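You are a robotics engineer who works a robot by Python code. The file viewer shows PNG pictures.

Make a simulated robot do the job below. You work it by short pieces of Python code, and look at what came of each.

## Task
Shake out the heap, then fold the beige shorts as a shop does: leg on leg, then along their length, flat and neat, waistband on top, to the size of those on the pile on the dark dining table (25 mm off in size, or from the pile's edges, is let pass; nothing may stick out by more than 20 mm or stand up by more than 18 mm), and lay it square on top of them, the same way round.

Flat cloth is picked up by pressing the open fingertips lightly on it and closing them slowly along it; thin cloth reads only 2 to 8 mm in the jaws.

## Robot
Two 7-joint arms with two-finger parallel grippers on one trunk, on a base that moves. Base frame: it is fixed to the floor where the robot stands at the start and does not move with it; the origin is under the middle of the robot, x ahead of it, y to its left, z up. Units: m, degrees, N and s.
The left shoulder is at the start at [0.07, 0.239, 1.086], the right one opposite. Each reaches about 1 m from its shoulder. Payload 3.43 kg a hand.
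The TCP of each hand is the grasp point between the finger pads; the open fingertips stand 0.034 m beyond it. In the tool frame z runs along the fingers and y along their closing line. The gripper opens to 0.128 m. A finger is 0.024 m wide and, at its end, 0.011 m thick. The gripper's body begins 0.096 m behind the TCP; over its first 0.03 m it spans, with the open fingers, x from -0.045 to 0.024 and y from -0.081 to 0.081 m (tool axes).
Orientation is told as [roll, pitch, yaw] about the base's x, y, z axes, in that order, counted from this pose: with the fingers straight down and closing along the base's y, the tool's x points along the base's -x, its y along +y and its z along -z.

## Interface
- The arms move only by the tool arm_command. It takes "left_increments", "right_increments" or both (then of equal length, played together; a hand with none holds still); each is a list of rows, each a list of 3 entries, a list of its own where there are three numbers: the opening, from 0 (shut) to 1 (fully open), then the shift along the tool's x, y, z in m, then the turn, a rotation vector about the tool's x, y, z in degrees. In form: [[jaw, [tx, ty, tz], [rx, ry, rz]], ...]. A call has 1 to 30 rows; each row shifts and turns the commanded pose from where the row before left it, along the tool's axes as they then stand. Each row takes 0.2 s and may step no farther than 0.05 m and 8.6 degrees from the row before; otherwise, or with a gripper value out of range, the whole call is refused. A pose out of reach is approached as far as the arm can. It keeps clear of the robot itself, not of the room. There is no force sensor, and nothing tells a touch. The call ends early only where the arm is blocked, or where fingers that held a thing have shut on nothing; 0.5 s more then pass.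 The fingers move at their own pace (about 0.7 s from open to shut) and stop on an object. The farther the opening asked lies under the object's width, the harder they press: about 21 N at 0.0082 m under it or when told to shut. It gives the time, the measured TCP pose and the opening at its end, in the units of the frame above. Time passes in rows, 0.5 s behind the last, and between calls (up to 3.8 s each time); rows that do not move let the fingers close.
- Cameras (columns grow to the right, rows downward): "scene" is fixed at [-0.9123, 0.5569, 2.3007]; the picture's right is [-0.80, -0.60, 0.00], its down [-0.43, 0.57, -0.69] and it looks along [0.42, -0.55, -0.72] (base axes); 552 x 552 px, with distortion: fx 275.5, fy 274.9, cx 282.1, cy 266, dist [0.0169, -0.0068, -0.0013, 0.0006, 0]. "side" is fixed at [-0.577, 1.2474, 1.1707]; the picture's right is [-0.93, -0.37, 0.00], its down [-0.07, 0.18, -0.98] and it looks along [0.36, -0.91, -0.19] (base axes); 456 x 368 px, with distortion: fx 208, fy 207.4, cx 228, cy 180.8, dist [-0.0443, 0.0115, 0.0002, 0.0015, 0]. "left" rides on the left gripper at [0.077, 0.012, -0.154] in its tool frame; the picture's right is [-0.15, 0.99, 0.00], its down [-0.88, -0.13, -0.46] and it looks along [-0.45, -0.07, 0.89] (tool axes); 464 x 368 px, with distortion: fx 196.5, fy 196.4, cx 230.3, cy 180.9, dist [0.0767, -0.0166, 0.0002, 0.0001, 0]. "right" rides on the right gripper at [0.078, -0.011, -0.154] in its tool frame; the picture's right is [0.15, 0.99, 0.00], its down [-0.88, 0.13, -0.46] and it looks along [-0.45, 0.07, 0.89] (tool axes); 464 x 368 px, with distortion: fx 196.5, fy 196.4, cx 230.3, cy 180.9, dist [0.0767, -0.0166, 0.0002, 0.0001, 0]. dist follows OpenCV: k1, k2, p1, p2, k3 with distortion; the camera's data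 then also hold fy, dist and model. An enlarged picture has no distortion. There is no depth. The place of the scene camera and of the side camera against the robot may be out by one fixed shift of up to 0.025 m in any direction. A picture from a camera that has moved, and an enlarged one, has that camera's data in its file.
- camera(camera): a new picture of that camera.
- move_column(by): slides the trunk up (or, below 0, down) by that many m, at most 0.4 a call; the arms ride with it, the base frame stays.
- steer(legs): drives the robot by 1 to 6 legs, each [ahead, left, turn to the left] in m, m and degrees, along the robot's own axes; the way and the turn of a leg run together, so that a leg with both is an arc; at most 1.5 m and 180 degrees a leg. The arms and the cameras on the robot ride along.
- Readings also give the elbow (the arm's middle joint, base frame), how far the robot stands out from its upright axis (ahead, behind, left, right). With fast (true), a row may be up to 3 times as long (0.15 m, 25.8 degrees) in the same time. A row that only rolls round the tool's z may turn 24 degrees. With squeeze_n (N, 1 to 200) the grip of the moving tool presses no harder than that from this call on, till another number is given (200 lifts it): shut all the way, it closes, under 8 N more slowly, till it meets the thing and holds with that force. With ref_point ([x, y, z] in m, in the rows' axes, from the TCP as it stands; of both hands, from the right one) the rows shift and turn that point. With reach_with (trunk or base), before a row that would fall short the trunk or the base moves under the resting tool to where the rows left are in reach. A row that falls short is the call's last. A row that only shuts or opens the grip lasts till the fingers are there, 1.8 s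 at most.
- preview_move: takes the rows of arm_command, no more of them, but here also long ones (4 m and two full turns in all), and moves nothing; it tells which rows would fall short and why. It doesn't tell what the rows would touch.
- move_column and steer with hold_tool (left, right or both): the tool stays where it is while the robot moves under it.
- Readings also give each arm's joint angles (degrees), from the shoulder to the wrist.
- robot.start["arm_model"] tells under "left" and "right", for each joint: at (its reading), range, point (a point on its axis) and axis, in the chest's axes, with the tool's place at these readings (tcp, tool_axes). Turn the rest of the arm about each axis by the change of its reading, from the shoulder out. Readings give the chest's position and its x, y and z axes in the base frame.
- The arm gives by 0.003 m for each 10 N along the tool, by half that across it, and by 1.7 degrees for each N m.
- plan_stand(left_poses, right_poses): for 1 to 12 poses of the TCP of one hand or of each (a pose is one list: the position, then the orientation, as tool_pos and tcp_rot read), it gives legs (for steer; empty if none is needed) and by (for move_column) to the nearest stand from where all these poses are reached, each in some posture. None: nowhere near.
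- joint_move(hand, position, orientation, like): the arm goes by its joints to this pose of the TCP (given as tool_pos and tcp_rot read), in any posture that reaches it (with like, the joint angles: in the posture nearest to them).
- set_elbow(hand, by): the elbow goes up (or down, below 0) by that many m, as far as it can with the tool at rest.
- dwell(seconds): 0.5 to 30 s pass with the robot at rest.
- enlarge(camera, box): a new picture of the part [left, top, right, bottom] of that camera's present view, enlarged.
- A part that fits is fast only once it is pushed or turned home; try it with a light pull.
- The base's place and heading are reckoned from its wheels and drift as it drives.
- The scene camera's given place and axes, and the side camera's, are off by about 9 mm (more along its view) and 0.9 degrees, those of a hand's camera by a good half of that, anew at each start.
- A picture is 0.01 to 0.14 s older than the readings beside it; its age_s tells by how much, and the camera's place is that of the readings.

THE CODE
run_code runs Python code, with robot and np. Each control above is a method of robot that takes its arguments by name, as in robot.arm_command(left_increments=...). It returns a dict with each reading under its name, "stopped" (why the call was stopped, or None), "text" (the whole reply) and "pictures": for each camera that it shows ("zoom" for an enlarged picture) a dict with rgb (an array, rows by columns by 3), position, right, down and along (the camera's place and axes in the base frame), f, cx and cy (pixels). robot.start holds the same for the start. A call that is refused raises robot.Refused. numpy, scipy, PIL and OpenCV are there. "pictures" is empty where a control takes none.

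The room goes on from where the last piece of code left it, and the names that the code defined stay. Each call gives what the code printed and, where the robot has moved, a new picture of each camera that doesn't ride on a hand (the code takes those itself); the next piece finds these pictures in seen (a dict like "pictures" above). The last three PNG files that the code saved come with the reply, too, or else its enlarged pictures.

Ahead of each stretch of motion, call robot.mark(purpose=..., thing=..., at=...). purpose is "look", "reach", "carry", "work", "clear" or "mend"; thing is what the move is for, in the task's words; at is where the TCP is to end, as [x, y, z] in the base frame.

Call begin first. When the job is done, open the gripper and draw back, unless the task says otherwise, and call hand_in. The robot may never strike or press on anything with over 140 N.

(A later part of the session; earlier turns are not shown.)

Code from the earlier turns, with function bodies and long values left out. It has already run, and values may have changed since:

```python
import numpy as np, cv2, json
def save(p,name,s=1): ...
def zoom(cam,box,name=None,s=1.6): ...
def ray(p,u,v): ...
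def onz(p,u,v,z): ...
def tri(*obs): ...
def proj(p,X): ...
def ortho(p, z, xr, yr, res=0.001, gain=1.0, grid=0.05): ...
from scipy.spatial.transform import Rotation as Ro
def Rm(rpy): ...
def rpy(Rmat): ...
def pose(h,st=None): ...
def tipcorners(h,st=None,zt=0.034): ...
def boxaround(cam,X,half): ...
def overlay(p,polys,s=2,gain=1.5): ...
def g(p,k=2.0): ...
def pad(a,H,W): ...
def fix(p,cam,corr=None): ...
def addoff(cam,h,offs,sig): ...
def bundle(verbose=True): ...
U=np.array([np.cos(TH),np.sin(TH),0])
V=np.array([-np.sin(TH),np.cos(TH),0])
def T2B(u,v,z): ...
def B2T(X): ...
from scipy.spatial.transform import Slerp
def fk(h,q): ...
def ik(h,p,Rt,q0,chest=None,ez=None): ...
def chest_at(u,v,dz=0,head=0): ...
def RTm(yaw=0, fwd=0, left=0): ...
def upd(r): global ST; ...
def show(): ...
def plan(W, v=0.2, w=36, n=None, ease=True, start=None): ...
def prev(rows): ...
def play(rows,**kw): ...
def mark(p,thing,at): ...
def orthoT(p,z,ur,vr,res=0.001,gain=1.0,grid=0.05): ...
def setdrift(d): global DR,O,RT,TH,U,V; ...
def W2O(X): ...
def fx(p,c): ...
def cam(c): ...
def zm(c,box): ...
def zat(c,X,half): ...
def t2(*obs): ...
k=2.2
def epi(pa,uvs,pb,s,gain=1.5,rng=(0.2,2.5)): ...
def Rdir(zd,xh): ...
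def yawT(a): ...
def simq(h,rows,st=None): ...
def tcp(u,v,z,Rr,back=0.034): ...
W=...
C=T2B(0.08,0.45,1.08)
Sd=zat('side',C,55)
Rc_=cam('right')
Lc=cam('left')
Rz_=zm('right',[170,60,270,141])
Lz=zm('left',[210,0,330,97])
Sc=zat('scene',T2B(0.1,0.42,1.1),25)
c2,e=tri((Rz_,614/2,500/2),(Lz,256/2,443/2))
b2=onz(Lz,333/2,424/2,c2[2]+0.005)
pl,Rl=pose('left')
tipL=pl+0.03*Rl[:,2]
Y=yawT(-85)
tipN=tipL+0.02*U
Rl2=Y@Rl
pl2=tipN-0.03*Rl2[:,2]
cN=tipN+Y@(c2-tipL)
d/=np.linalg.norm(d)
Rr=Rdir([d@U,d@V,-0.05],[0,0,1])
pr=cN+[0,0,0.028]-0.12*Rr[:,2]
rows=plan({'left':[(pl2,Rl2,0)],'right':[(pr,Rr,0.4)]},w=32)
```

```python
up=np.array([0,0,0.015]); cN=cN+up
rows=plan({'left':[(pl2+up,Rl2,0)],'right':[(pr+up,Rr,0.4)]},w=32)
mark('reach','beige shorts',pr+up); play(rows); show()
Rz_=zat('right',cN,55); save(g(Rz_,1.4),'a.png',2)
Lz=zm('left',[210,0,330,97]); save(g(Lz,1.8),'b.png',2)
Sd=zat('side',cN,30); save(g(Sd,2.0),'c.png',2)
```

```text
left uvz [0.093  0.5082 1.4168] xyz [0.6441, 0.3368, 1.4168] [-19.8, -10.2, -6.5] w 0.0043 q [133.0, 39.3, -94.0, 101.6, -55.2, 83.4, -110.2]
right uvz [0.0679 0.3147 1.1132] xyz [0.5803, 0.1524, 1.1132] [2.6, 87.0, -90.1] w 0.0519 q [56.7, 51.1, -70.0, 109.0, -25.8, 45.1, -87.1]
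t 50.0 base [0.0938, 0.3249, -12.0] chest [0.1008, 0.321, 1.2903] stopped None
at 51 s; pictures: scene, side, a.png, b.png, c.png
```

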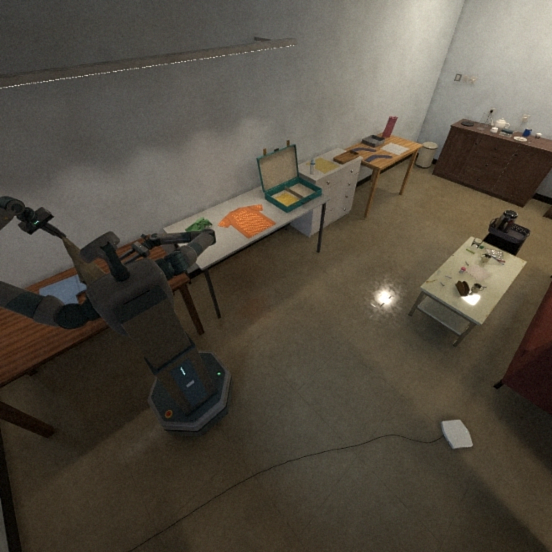

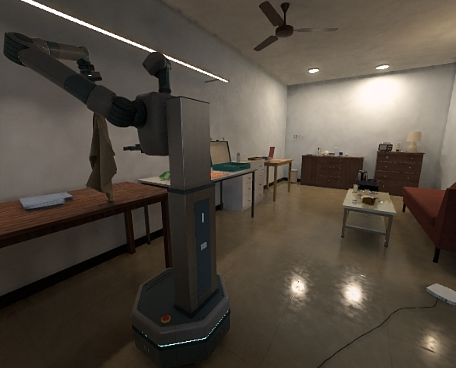

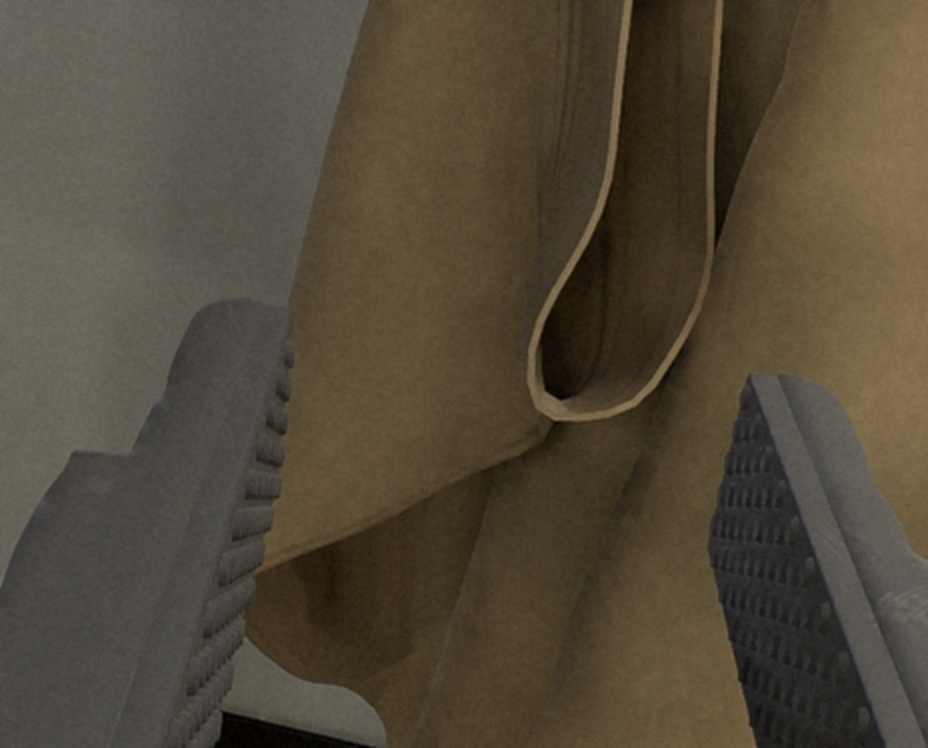

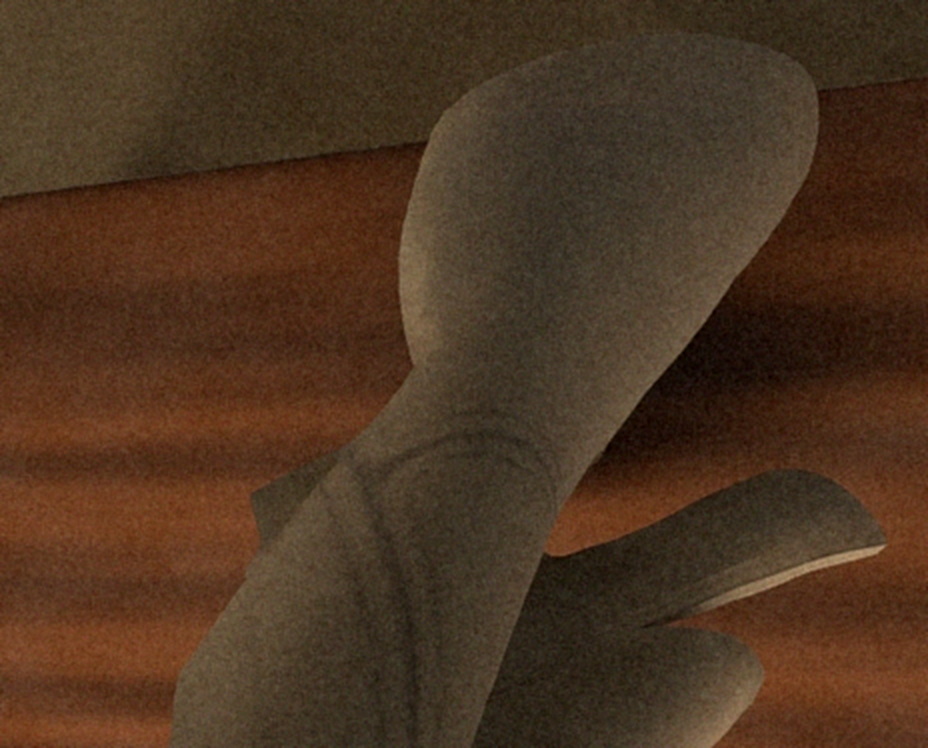

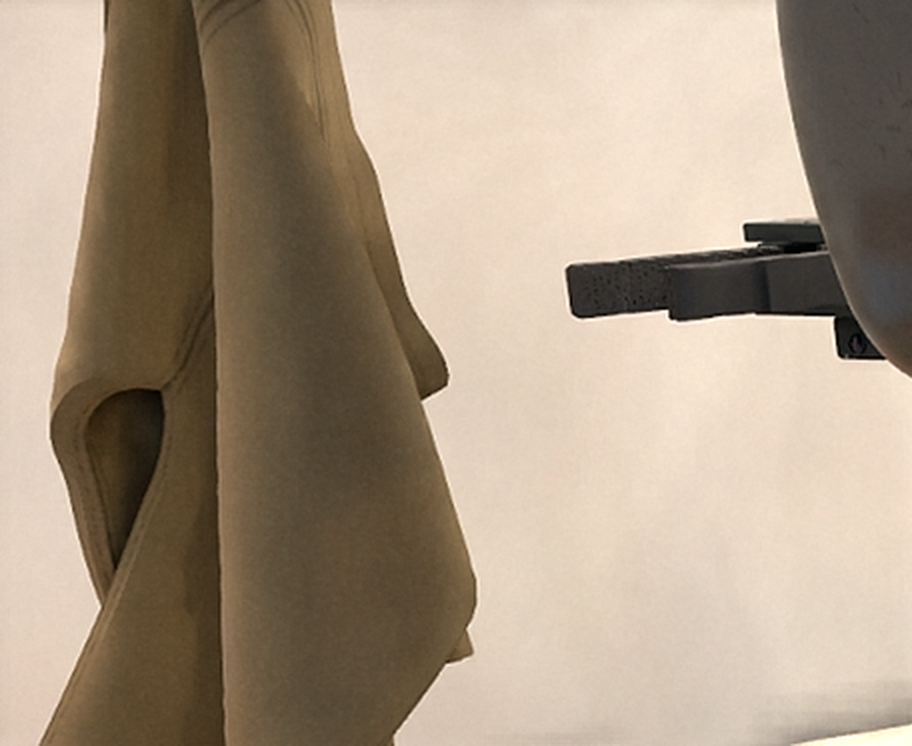

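```python
c2,e=tri((Rz_,560/2,412/2),(Sd,447/2,385/2)); print(B2T(c2),e)
print(t2((Rz_,535/2,360/2),(Lz,251/2,493/2)))
for uv in[(712,250),(610,190),(570,270),(690,330)]:
    o,d=ray(Rz_,uv[0]/2,uv[1]/2); t=(0.440-B2T(o)[1])/(d@V); print(uv,B2T(o+t*d).round(4))
cu,cv_,cz=B2T(c2)
Rr=Rdir([-0.12,0.96,-0.26],[0,0,1]); tip=T2B(cu+0.003,cv_+0.041,cz+0.014); pg=tip-0.034*Rr[:,2]
rows=plan({'right':[(pg-0.055*Rr[:,2],Rr,0.35),(pg,Rr,0.35)]},v=[0.15,0.1],w=30); r=prev(rows); print(B2T(tip))
```

```text
[0.06651954 0.4327813  1.0743    ] [0.0014, 0.0014]
(array([0.0607, 0.4335, 1.0841]), [0.0001, 0.0001])
(712, 250) [0.0865 0.44   1.1076]
(610, 190) [0.0677 0.44   1.1143]
(570, 270) [0.0636 0.44   1.0991]
(690, 330) [0.0859 0.44   1.0928]
7 rows; every row is in reach
[0.06951954 0.4737813  1.0883    ]
at 51 s; pictures: scene, side
```

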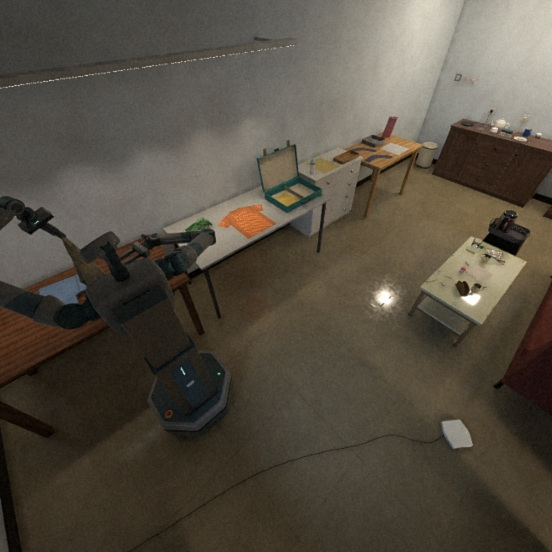

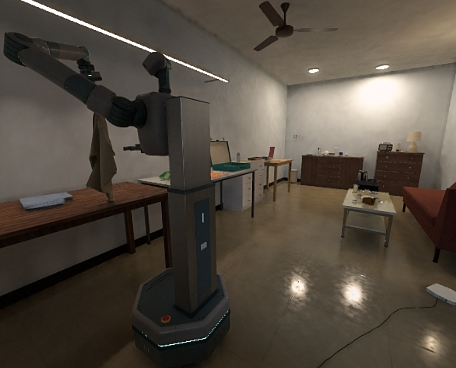

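```python
mark('reach','beige shorts',pg); play(rows); show()
Rz_=zat('right',tip,75); save(g(Rz_,1.6),'a.png',2)
Lz=zm('left',[190,10,310,107]); save(g(Lz,2.2),'b.png',2)
```

```text
left uvz [0.0932 0.5096 1.4167] xyz [0.6446, 0.3381, 1.4167] [-19.8, -10.2, -6.5] w 0.0043 q [133.0, 39.4, -94.0, 101.6, -55.2, 83.4, -110.3]
right uvz [0.0735 0.4413 1.0972] xyz [0.6115, 0.2752, 1.0972] [-0.4, 75.0, -94.9] w 0.0449 q [73.2, 38.2, -88.1, 111.2, -43.4, 26.5, -66.1]
t 52.9 base [0.0938, 0.3248, -12.0] chest [0.1013, 0.3217, 1.29] stopped None
at 54 s; pictures: scene, side, a.png, b.png
```

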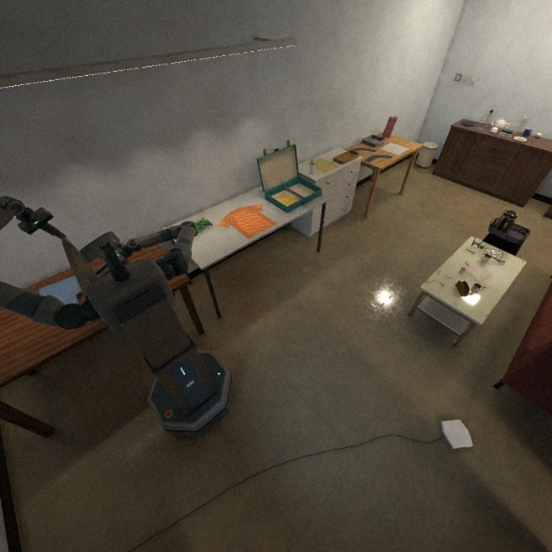

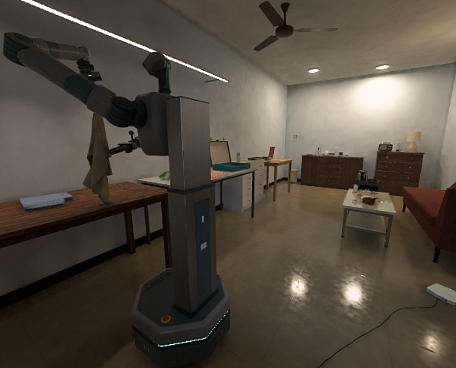

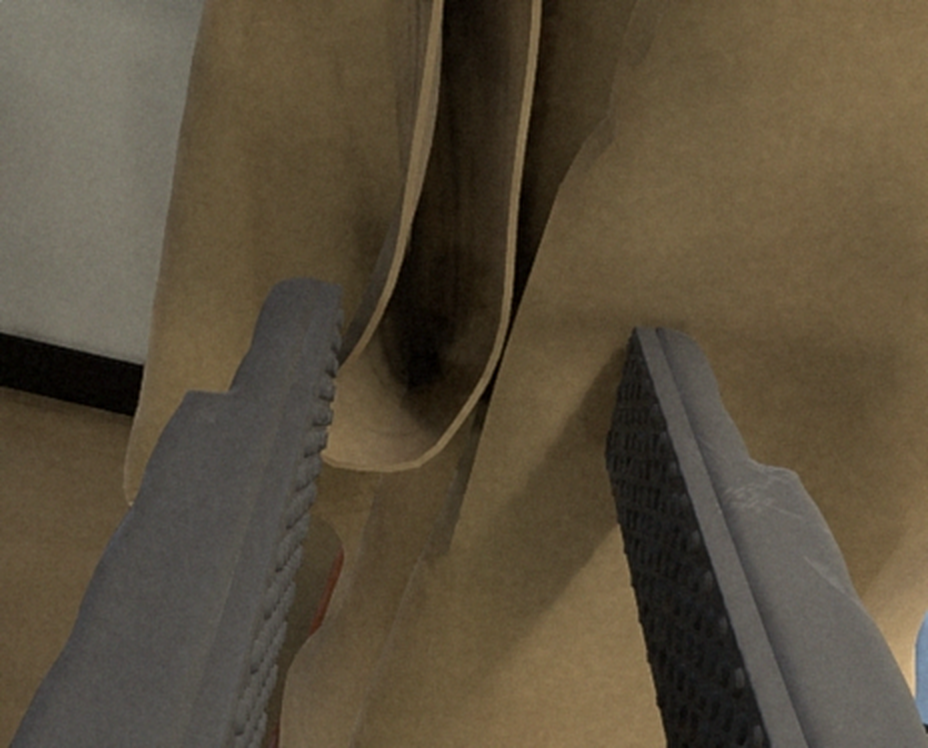

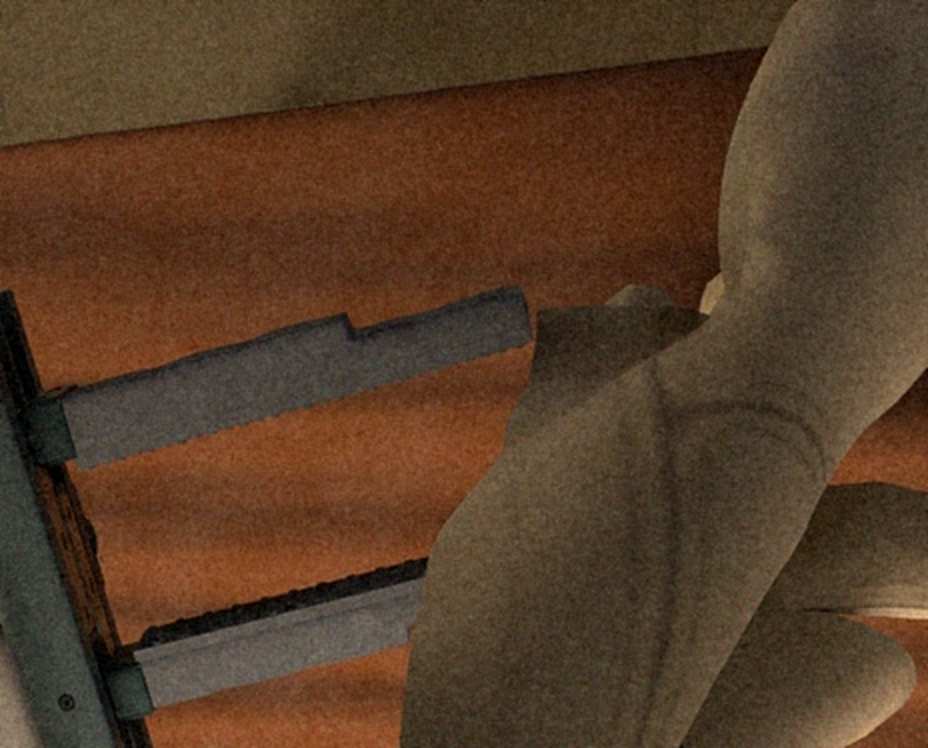

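```python
Rc_=cam('right'); save(g(Rc_,1.6),'a.png',2)
Sd=zat('side',tip+[0,0,-0.08],45); save(g(Sd,2.2),'b.png',2.2)
Lc=zm('left',[140,0,380,190]); save(g(Lc,2.2),'c.png',2)
```

```text
at 57 s; pictures: a.png, b.png, c.png
```

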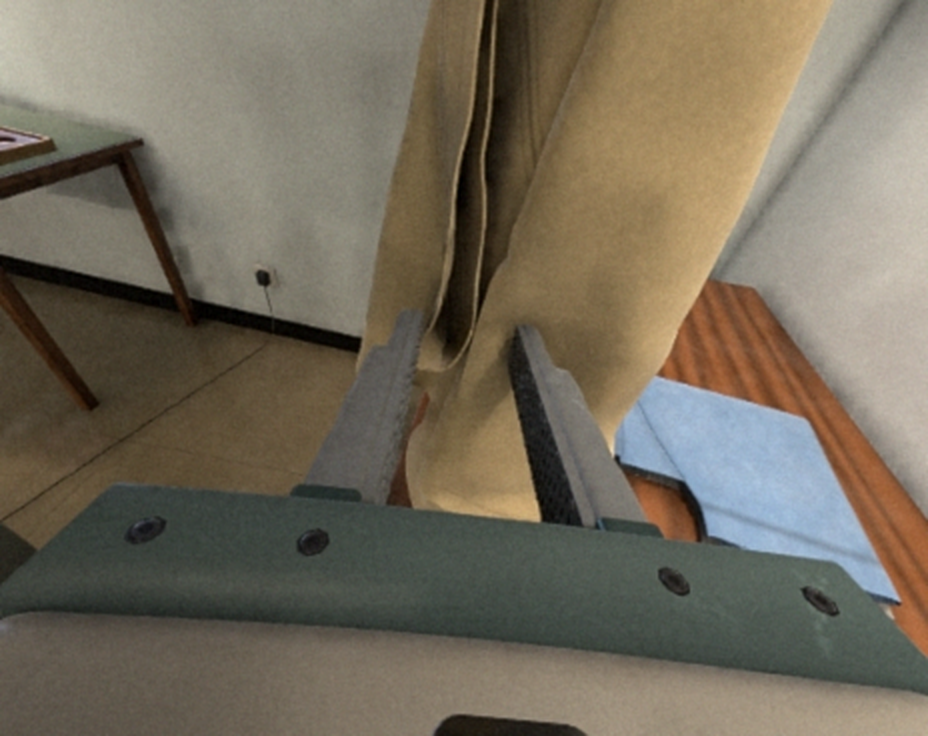

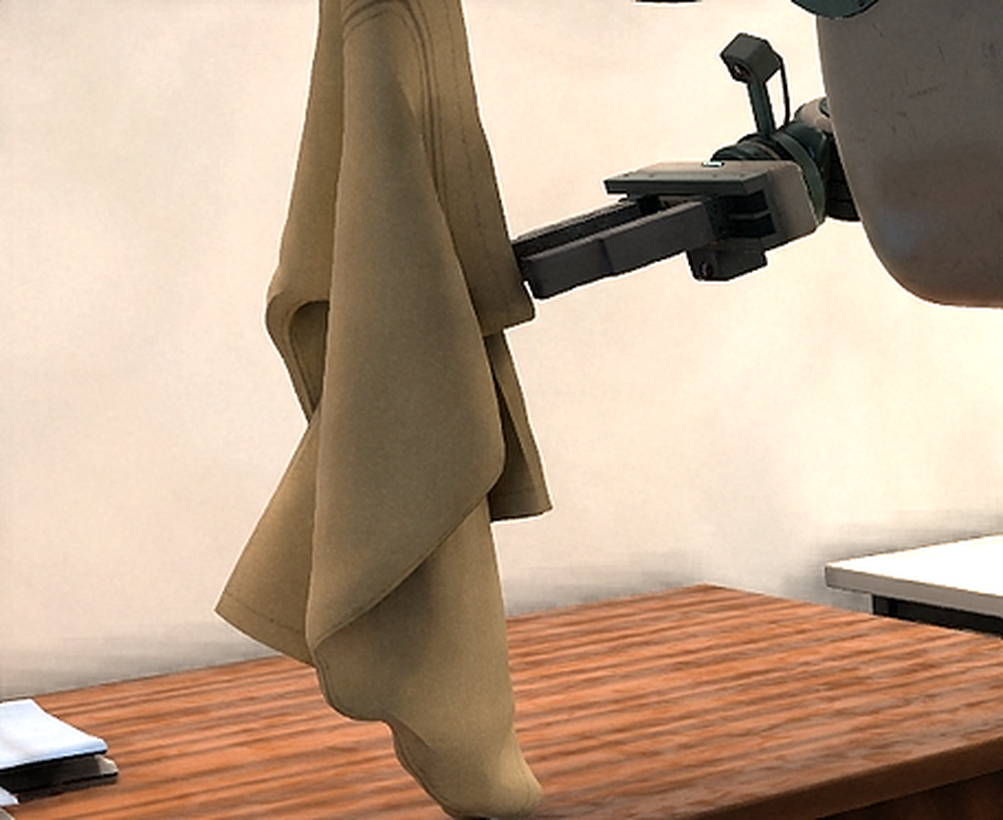

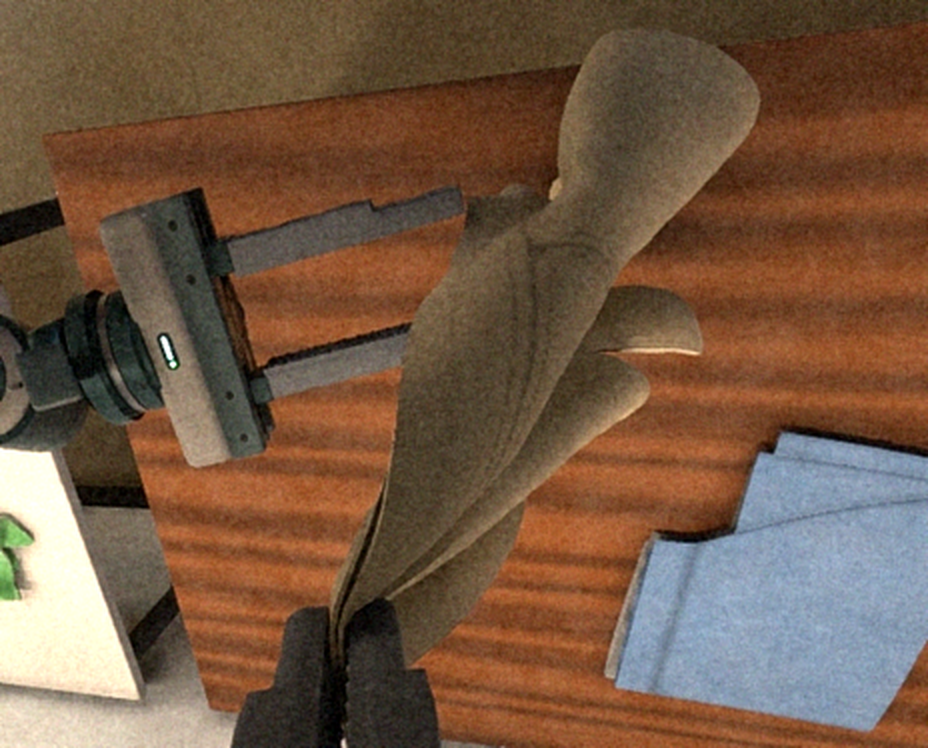

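```python
t1=T2B(0.074,0.432,1.115); t2_=T2B(0.078,0.420,1.175)
rows=plan({'right':[(t1-0.034*Rr[:,2],Rr,0.35),(t2_-0.034*Rr[:,2],Rr,0.35)]},v=0.1)
mark('mend','beige shorts',t2_-0.034*Rr[:,2]); play(rows); show()
Rz_=zm('right',[150,100,330,243]); save(g(Rz_,1.6),'a.png',2)
Sd=zat('side',T2B(0.08,0.45,1.13),23); save(g(Sd,2.2),'b.png',2.2)
Lz=zm('left',[170,10,310,123]); save(g(Lz,2.2),'c.png',2)
```

```text
left uvz [0.0933 0.5091 1.4166] xyz [0.6446, 0.3376, 1.4166] [-19.8, -10.2, -6.5] w 0.0041 q [132.9, 39.4, -94.0, 101.7, -55.3, 83.3, -110.2]
right uvz [0.0818 0.3869 1.1837] xyz [0.6086, 0.2203, 1.1837] [-0.4, 75.0, -94.9] w 0.0449 q [80.0, 45.1, -83.6, 113.7, -38.3, 33.7, -61.9]
t 59.4 base [0.0938, 0.3249, -12.0] chest [0.1011, 0.3213, 1.2907] stopped None
at 61 s; pictures: scene, side, a.png, b.png, c.png
```

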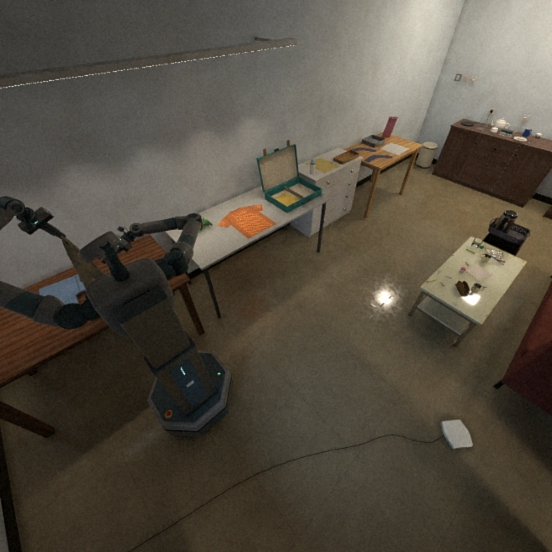

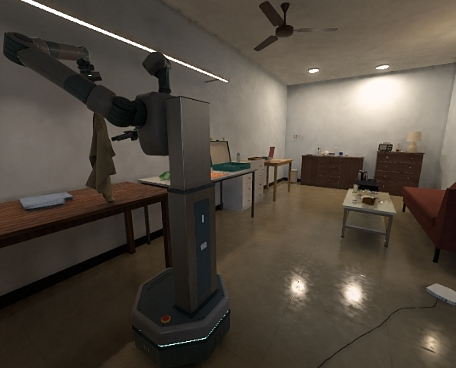

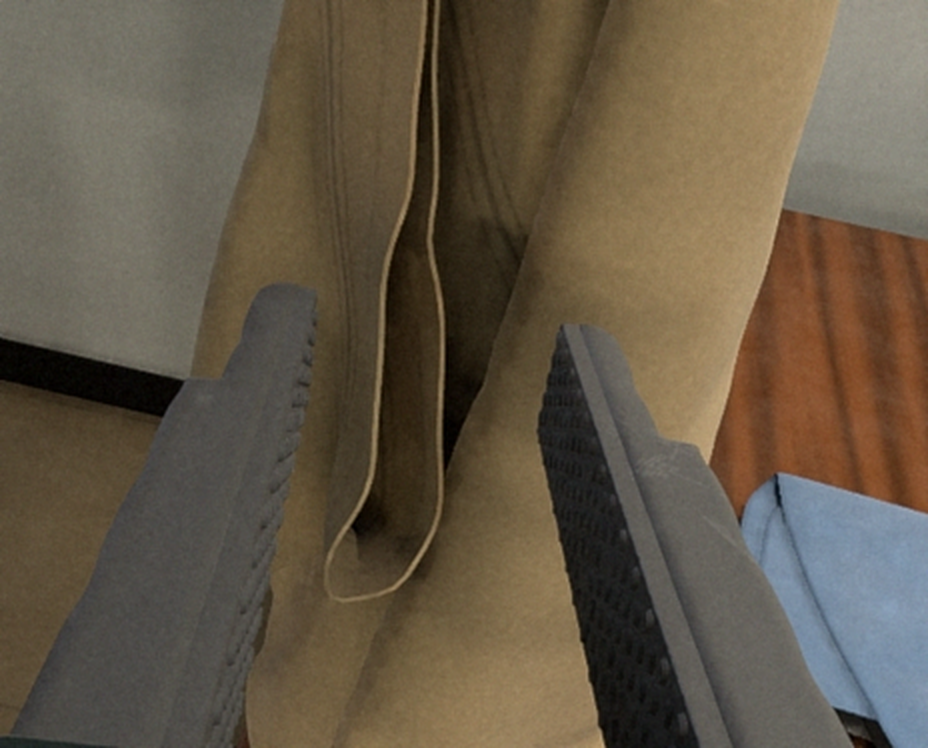

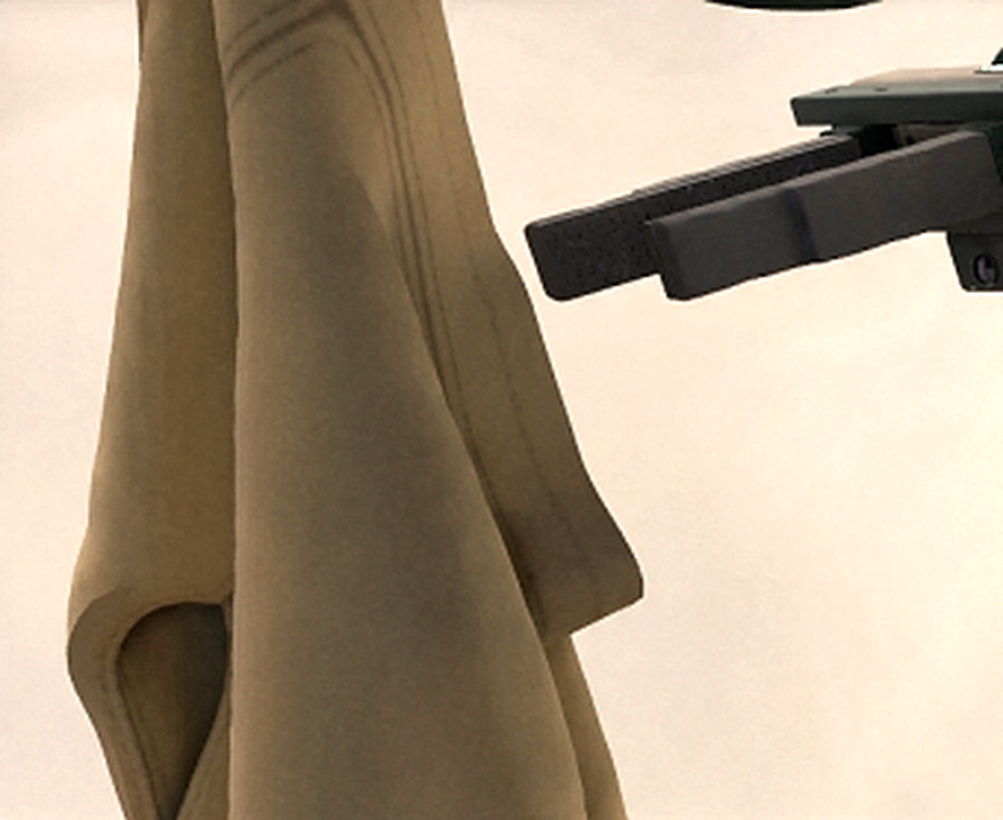

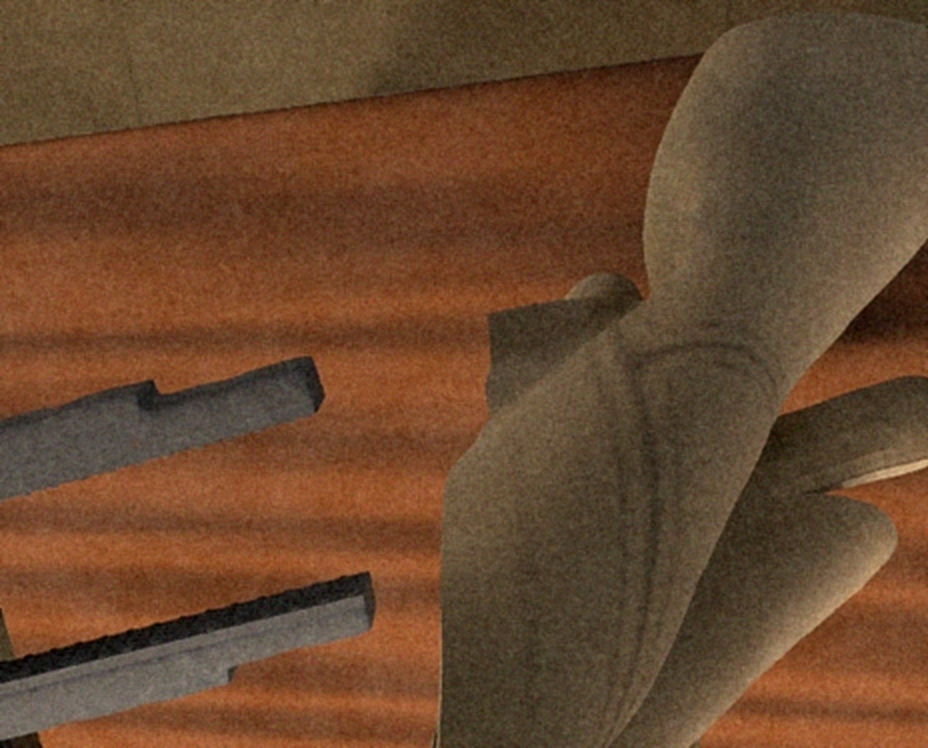

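```python
print('corner',t2((Rz_,330/2,580/2),(Sd,642/k,585/k)),t2((Rz_,330/2,580/2),(Lz,489/2,314/2)))
# band edge: intersect right-camera rays with the side silhouette
sil=np.array([[642,585],[585,470],[560,400],[530,300],[495,230],[470,120],[443,0]])/k
def onsil(uv):
    o,d=ray(Rz_,uv[0]/2,uv[1]/2); ts=np.arange(0.15,0.4,0.0005); P=o+ts[:,None]*d; q=proj(Sd,P)
    e=q[:,0]-np.interp(q[:,1],sil[::-1,1],sil[::-1,0]); return B2T(P[np.argmin(abs(e))]).round(4)
for uv in[(372,470),(383,320),(405,220),(420,80),(440,500),(442,330),(430,240),(436,100)]: print(uv,onsil(uv))
def onv(p,uv,v,s=2):
    o,d=ray(p,uv[0]/s,uv[1]/s); t=(v-B2T(o)[1])/(d@V); return B2T(o+t*d).round(4)
for uv in[(447,470),(485,385),(520,260),(560,150),(605,10)]: print('leg edge',uv,onv(Rz_,uv,0.445),onv(Rz_,uv,0.47))
print(B2T(tipcorners('right').mean(1)))
```

```text
corner (array([0.0618, 0.4319, 1.0798]), [0.0058, 0.0058]) (array([0.0564, 0.4383, 1.0777]), [0.0076, 0.0076])
(372, 470) [0.0705 0.4387 1.1242]
(383, 320) [0.0667 0.4487 1.1616]
(405, 220) [0.0674 0.4566 1.1833]
(420, 80) [0.0656 0.4615 1.2128]
(440, 500) [0.088  0.4309 1.1271]
(442, 330) [0.0803 0.4432 1.1664]
(430, 240) [0.0737 0.4528 1.182 ]
(436, 100) [0.0696 0.4591 1.2104]
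leg edge (447, 470) [0.0883 0.445  1.1236] [0.0887 0.47   1.0996]
leg edge (485, 385) [0.0924 0.445  1.1525] [0.0933 0.47   1.1324]
leg edge (520, 260) [0.0932 0.445  1.1867] [0.0943 0.47   1.1713]
leg edge (560, 150) [0.0955 0.445  1.2121] [0.0969 0.47   1.2002]
leg edge (605, 10) [0.097 0.445 1.239] [0.0986 0.47   1.2307]
[[0.10544113 0.42301251 1.17484986]
 [0.04998035 0.41601958 1.17495087]]
at 61 s; pictures: none, as the robot has not moved
```

```python
def tr(u,v,z): return tcp(u,v,z,Rr)
W={'right':[(tr(0.063,0.440,1.196),Rr,0.29),(tr(0.0585,0.482,1.186),Rr,0.29),(tr(0.063,0.481,1.14),Rr,0.31),(tr(0.066,0.474,1.090),Rr,0.32)]}
rows=plan(W,v=0.06)
mark('reach','beige shorts',W['right'][-1][0]); play(rows); show()
Rz_=zm('right',[150,100,330,243]); save(g(Rz_,1.6),'a.png',2)
Sd=zat('side',T2B(0.08,0.45,1.11),23); save(g(Sd,2.2),'b.png',2.2)
Lz=zm('left',[170,10,310,123]); save(g(Lz,2.2),'c.png',2)
```

```text
left uvz [0.0932 0.5094 1.4167] xyz [0.6446, 0.3379, 1.4167] [-19.8, -10.2, -6.5] w 0.0041 q [133.0, 39.4, -93.9, 101.5, -55.2, 83.5, -110.3]
right uvz [0.0711 0.4417 1.0986] xyz [0.6092, 0.2761, 1.0986] [0.3, 74.8, -94.2] w 0.0417 q [73.4, 38.2, -88.1, 111.8, -44.6, 26.2, -64.7]
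t 64.4 base [0.0938, 0.3249, -12.0] chest [0.1012, 0.3215, 1.2891] stopped None
at 66 s; pictures: scene, side, a.png, b.png, c.png
```

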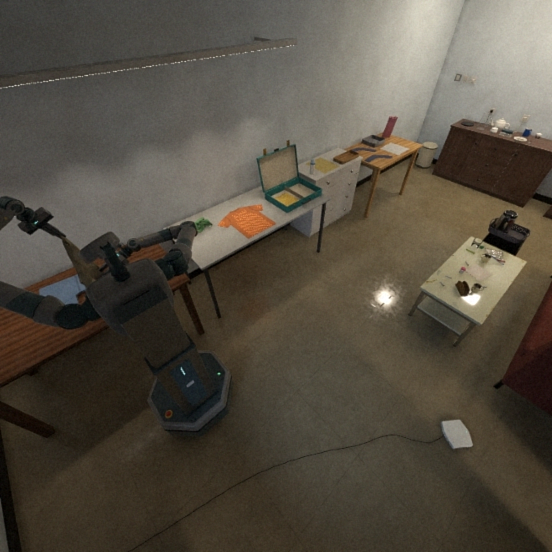

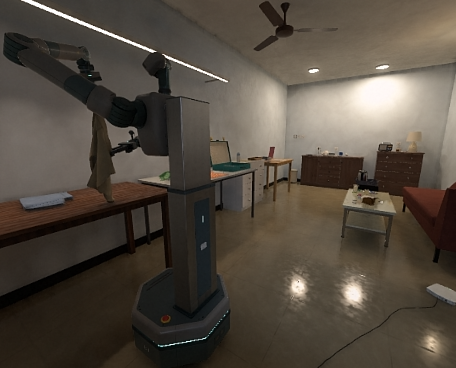

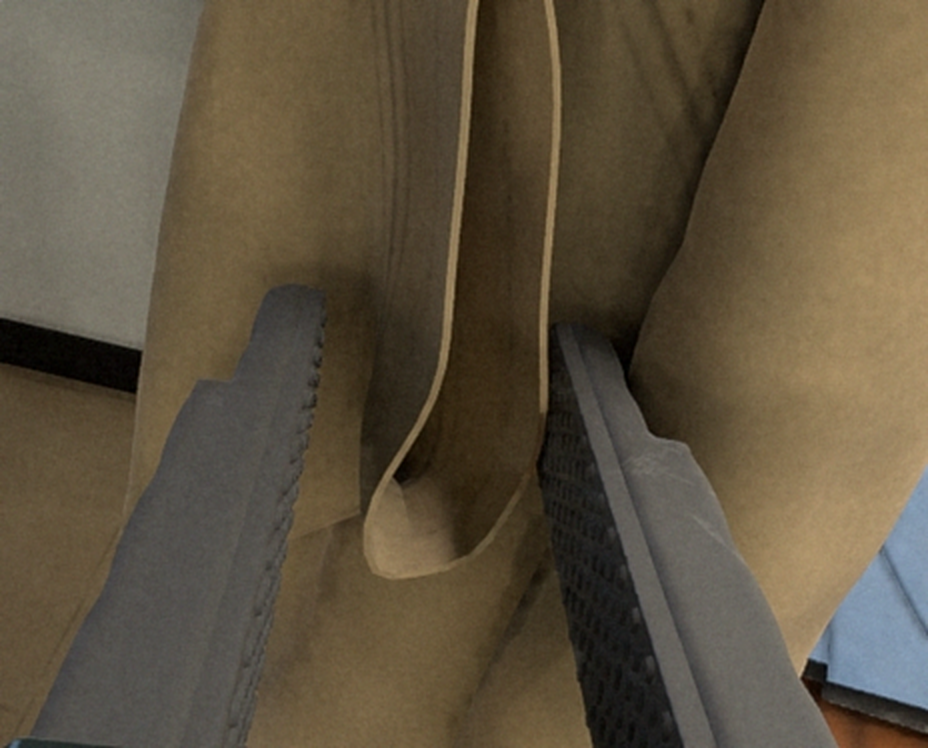

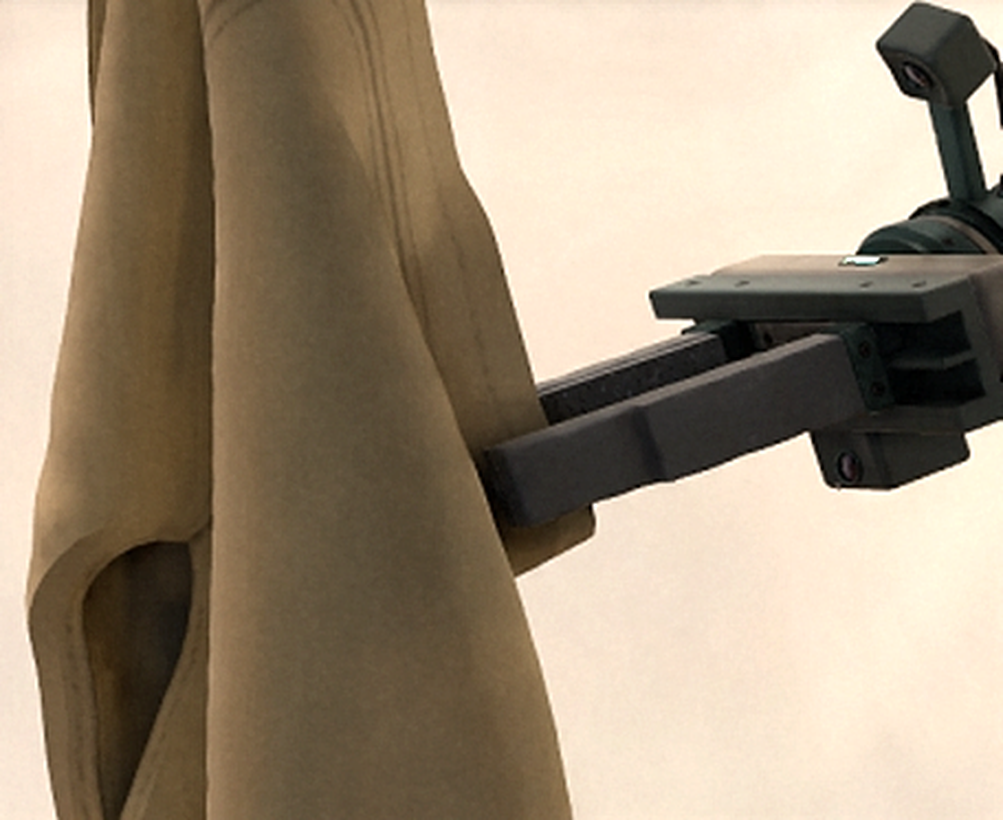

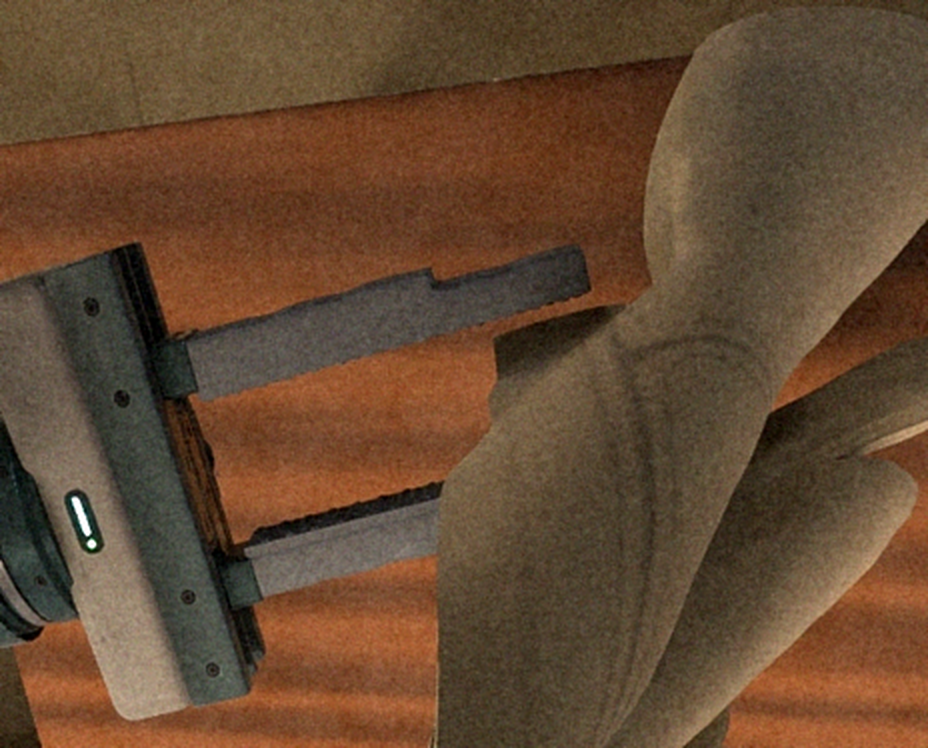

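```python
play({'right':[[0.15,[0,0,0],[0,0,0]],[0.0,[0,0,0],[0,0,0]]]}); show()
def pad_(h,st=None):
    p,Rr=pose(h,st); return p+0.02*Rr[:,2]
print(np.linalg.norm(pad_('left')-pad_('right')))
VC=0.345; HW=0.157
RL=RTm(90,12,0); RR=RTm(-90,12,0)
pl,Rl=pose('left'); pr,Rr=pose('right')
a0,b0=pad_('left'),pad_('right'); a1,b1=T2B(0.03,VC+HW,1.32),T2B(0.03,VC-HW,1.32)
W={'left':[],'right':[]}
for s in(0.25,0.5,0.75,1):
    m=(a0+b0)/2*(1-s)+(a1+b1)/2*s+[0,0,0.035*np.sin(np.pi*s)]; d=(a0-b0)*(1-s)+(a1-b1)*s; d=d/np.linalg.norm(d)*(0.300+0.014*s**2)
    for h,R0_,R1_,sg in(('left',Rl,RL,1),('right',Rr,RR,-1)):
        Rs=Slerp([0,1],Ro.from_matrix([R0_,R1_]))(s).as_matrix(); W[h].append((m+sg*d/2-0.02*Rs[:,2],Rs,0))
rows=plan(W,w=36); r=prev(rows)
for h in rows:
    print([B2T(w[0]).round(3) for w in W[h]])
    for o in simq(h,rows[h])[::-6][::-1]: print(h,o)
```

```text
left uvz [0.0932 0.5093 1.4167] xyz [0.6445, 0.3378, 1.4167] [-19.8, -10.2, -6.5] w 0.0043 q [133.0, 39.4, -93.9, 101.5, -55.2, 83.5, -110.3]
right uvz [0.0709 0.442  1.0985] xyz [0.6091, 0.2764, 1.0985] [1.2, 75.1, -93.4] w 0.0032 q [73.0, 38.2, -87.7, 111.8, -44.6, 26.2, -65.1]
t 71.7 base [0.0938, 0.3249, -12.0] chest [0.1012, 0.3215, 1.2891] stopped None
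0.3089764191695496
13 rows; every row is in reach
[array([0.077, 0.518, 1.443]), array([0.06 , 0.532, 1.435]), array([0.042, 0.528, 1.391]), array([0.026, 0.502, 1.34 ])]
left (array([ 133.7,   39.1,  -94.6,  100.8,  -55.1,   83.9, -107.6]), 0.0, 0.0, array([-0.11,  0.86,  1.53]))
left (array([ 145.3,   37.9, -104.2,  105.7,  -53.9,   85. ,  -63.4]), 0.0, 0.0, array([-0.16,  0.86,  1.58]))
left (array([ 148.6,   30.3, -115.4,  117.2,  -53.6,   75.2,  -16.9]), 0.0, 0.0, array([-0.16,  0.81,  1.61]))
[array([0.058, 0.366, 1.165]), array([0.046, 0.286, 1.235]), array([0.036, 0.226, 1.299]), array([0.026, 0.188, 1.34 ])]
right (array([ 77.3,  39.4, -90.7, 113.2, -46.1,  25.8, -61.2]), 0.0, 0.0, array([-0.03, -0.11,  1.21]))
right (array([ 124.5,   49.4, -107.8,  123.5,  -56.9,   52.3,  -27.1]), 0.0, 0.0, array([-0.12, -0.16,  1.45]))
right (array([ 145.2,   41.2, -111.3,  119.4,  -58.1,   83.2,  -20.1]), 0.0, 0.0, array([-0.17, -0.12,  1.56]))
at 72 s; pictures: scene, side
```

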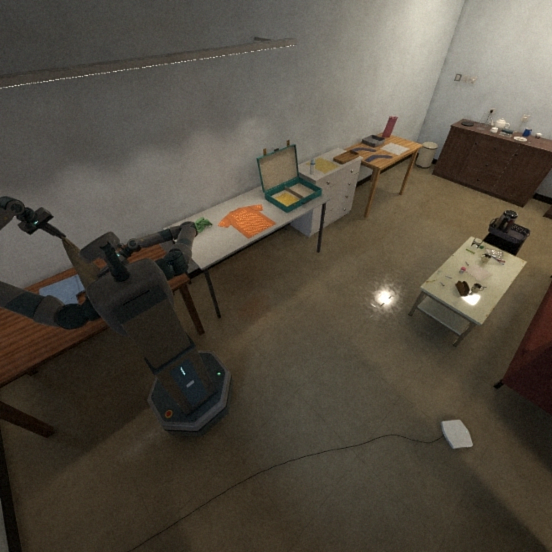

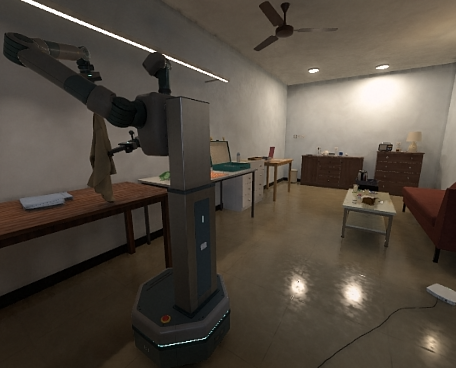

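```python
mark('work','beige shorts',W['right'][-1][0]); play(plan(W,w=30)); show()
C=T2B(0.03,0.345,1.1)
Sd=zat('side',C,55); save(g(Sd,2.0),'a.png',2.2)
Lc=cam('left'); Rc_=cam('right'); save(np.hstack([g(Lc,2.0),g(Rc_,1.5)]),'b.png',1.5)
Sc=zat('scene',C,50); save(g(Sc,1.6),'c.png',1.6)
```

```text
left uvz [0.0253 0.5018 1.3403] xyz [0.5765, 0.3442, 1.3403] [-12.0, 0.3, 77.9] w 0.0041 q [148.7, 30.6, -114.8, 117.7, -53.5, 75.2, -16.7]
right uvz [0.0249 0.1885 1.3405] xyz [0.5126, 0.0375, 1.3405] [11.7, -0.3, -101.6] w 0.0032 q [147.6, 40.6, -114.0, 119.7, -56.8, 81.8, -21.1]
t 75.7 base [0.0938, 0.3249, -12.0] chest [0.0998, 0.3211, 1.2901] stopped None
at 77 s; pictures: scene, side, a.png, b.png, c.png
```

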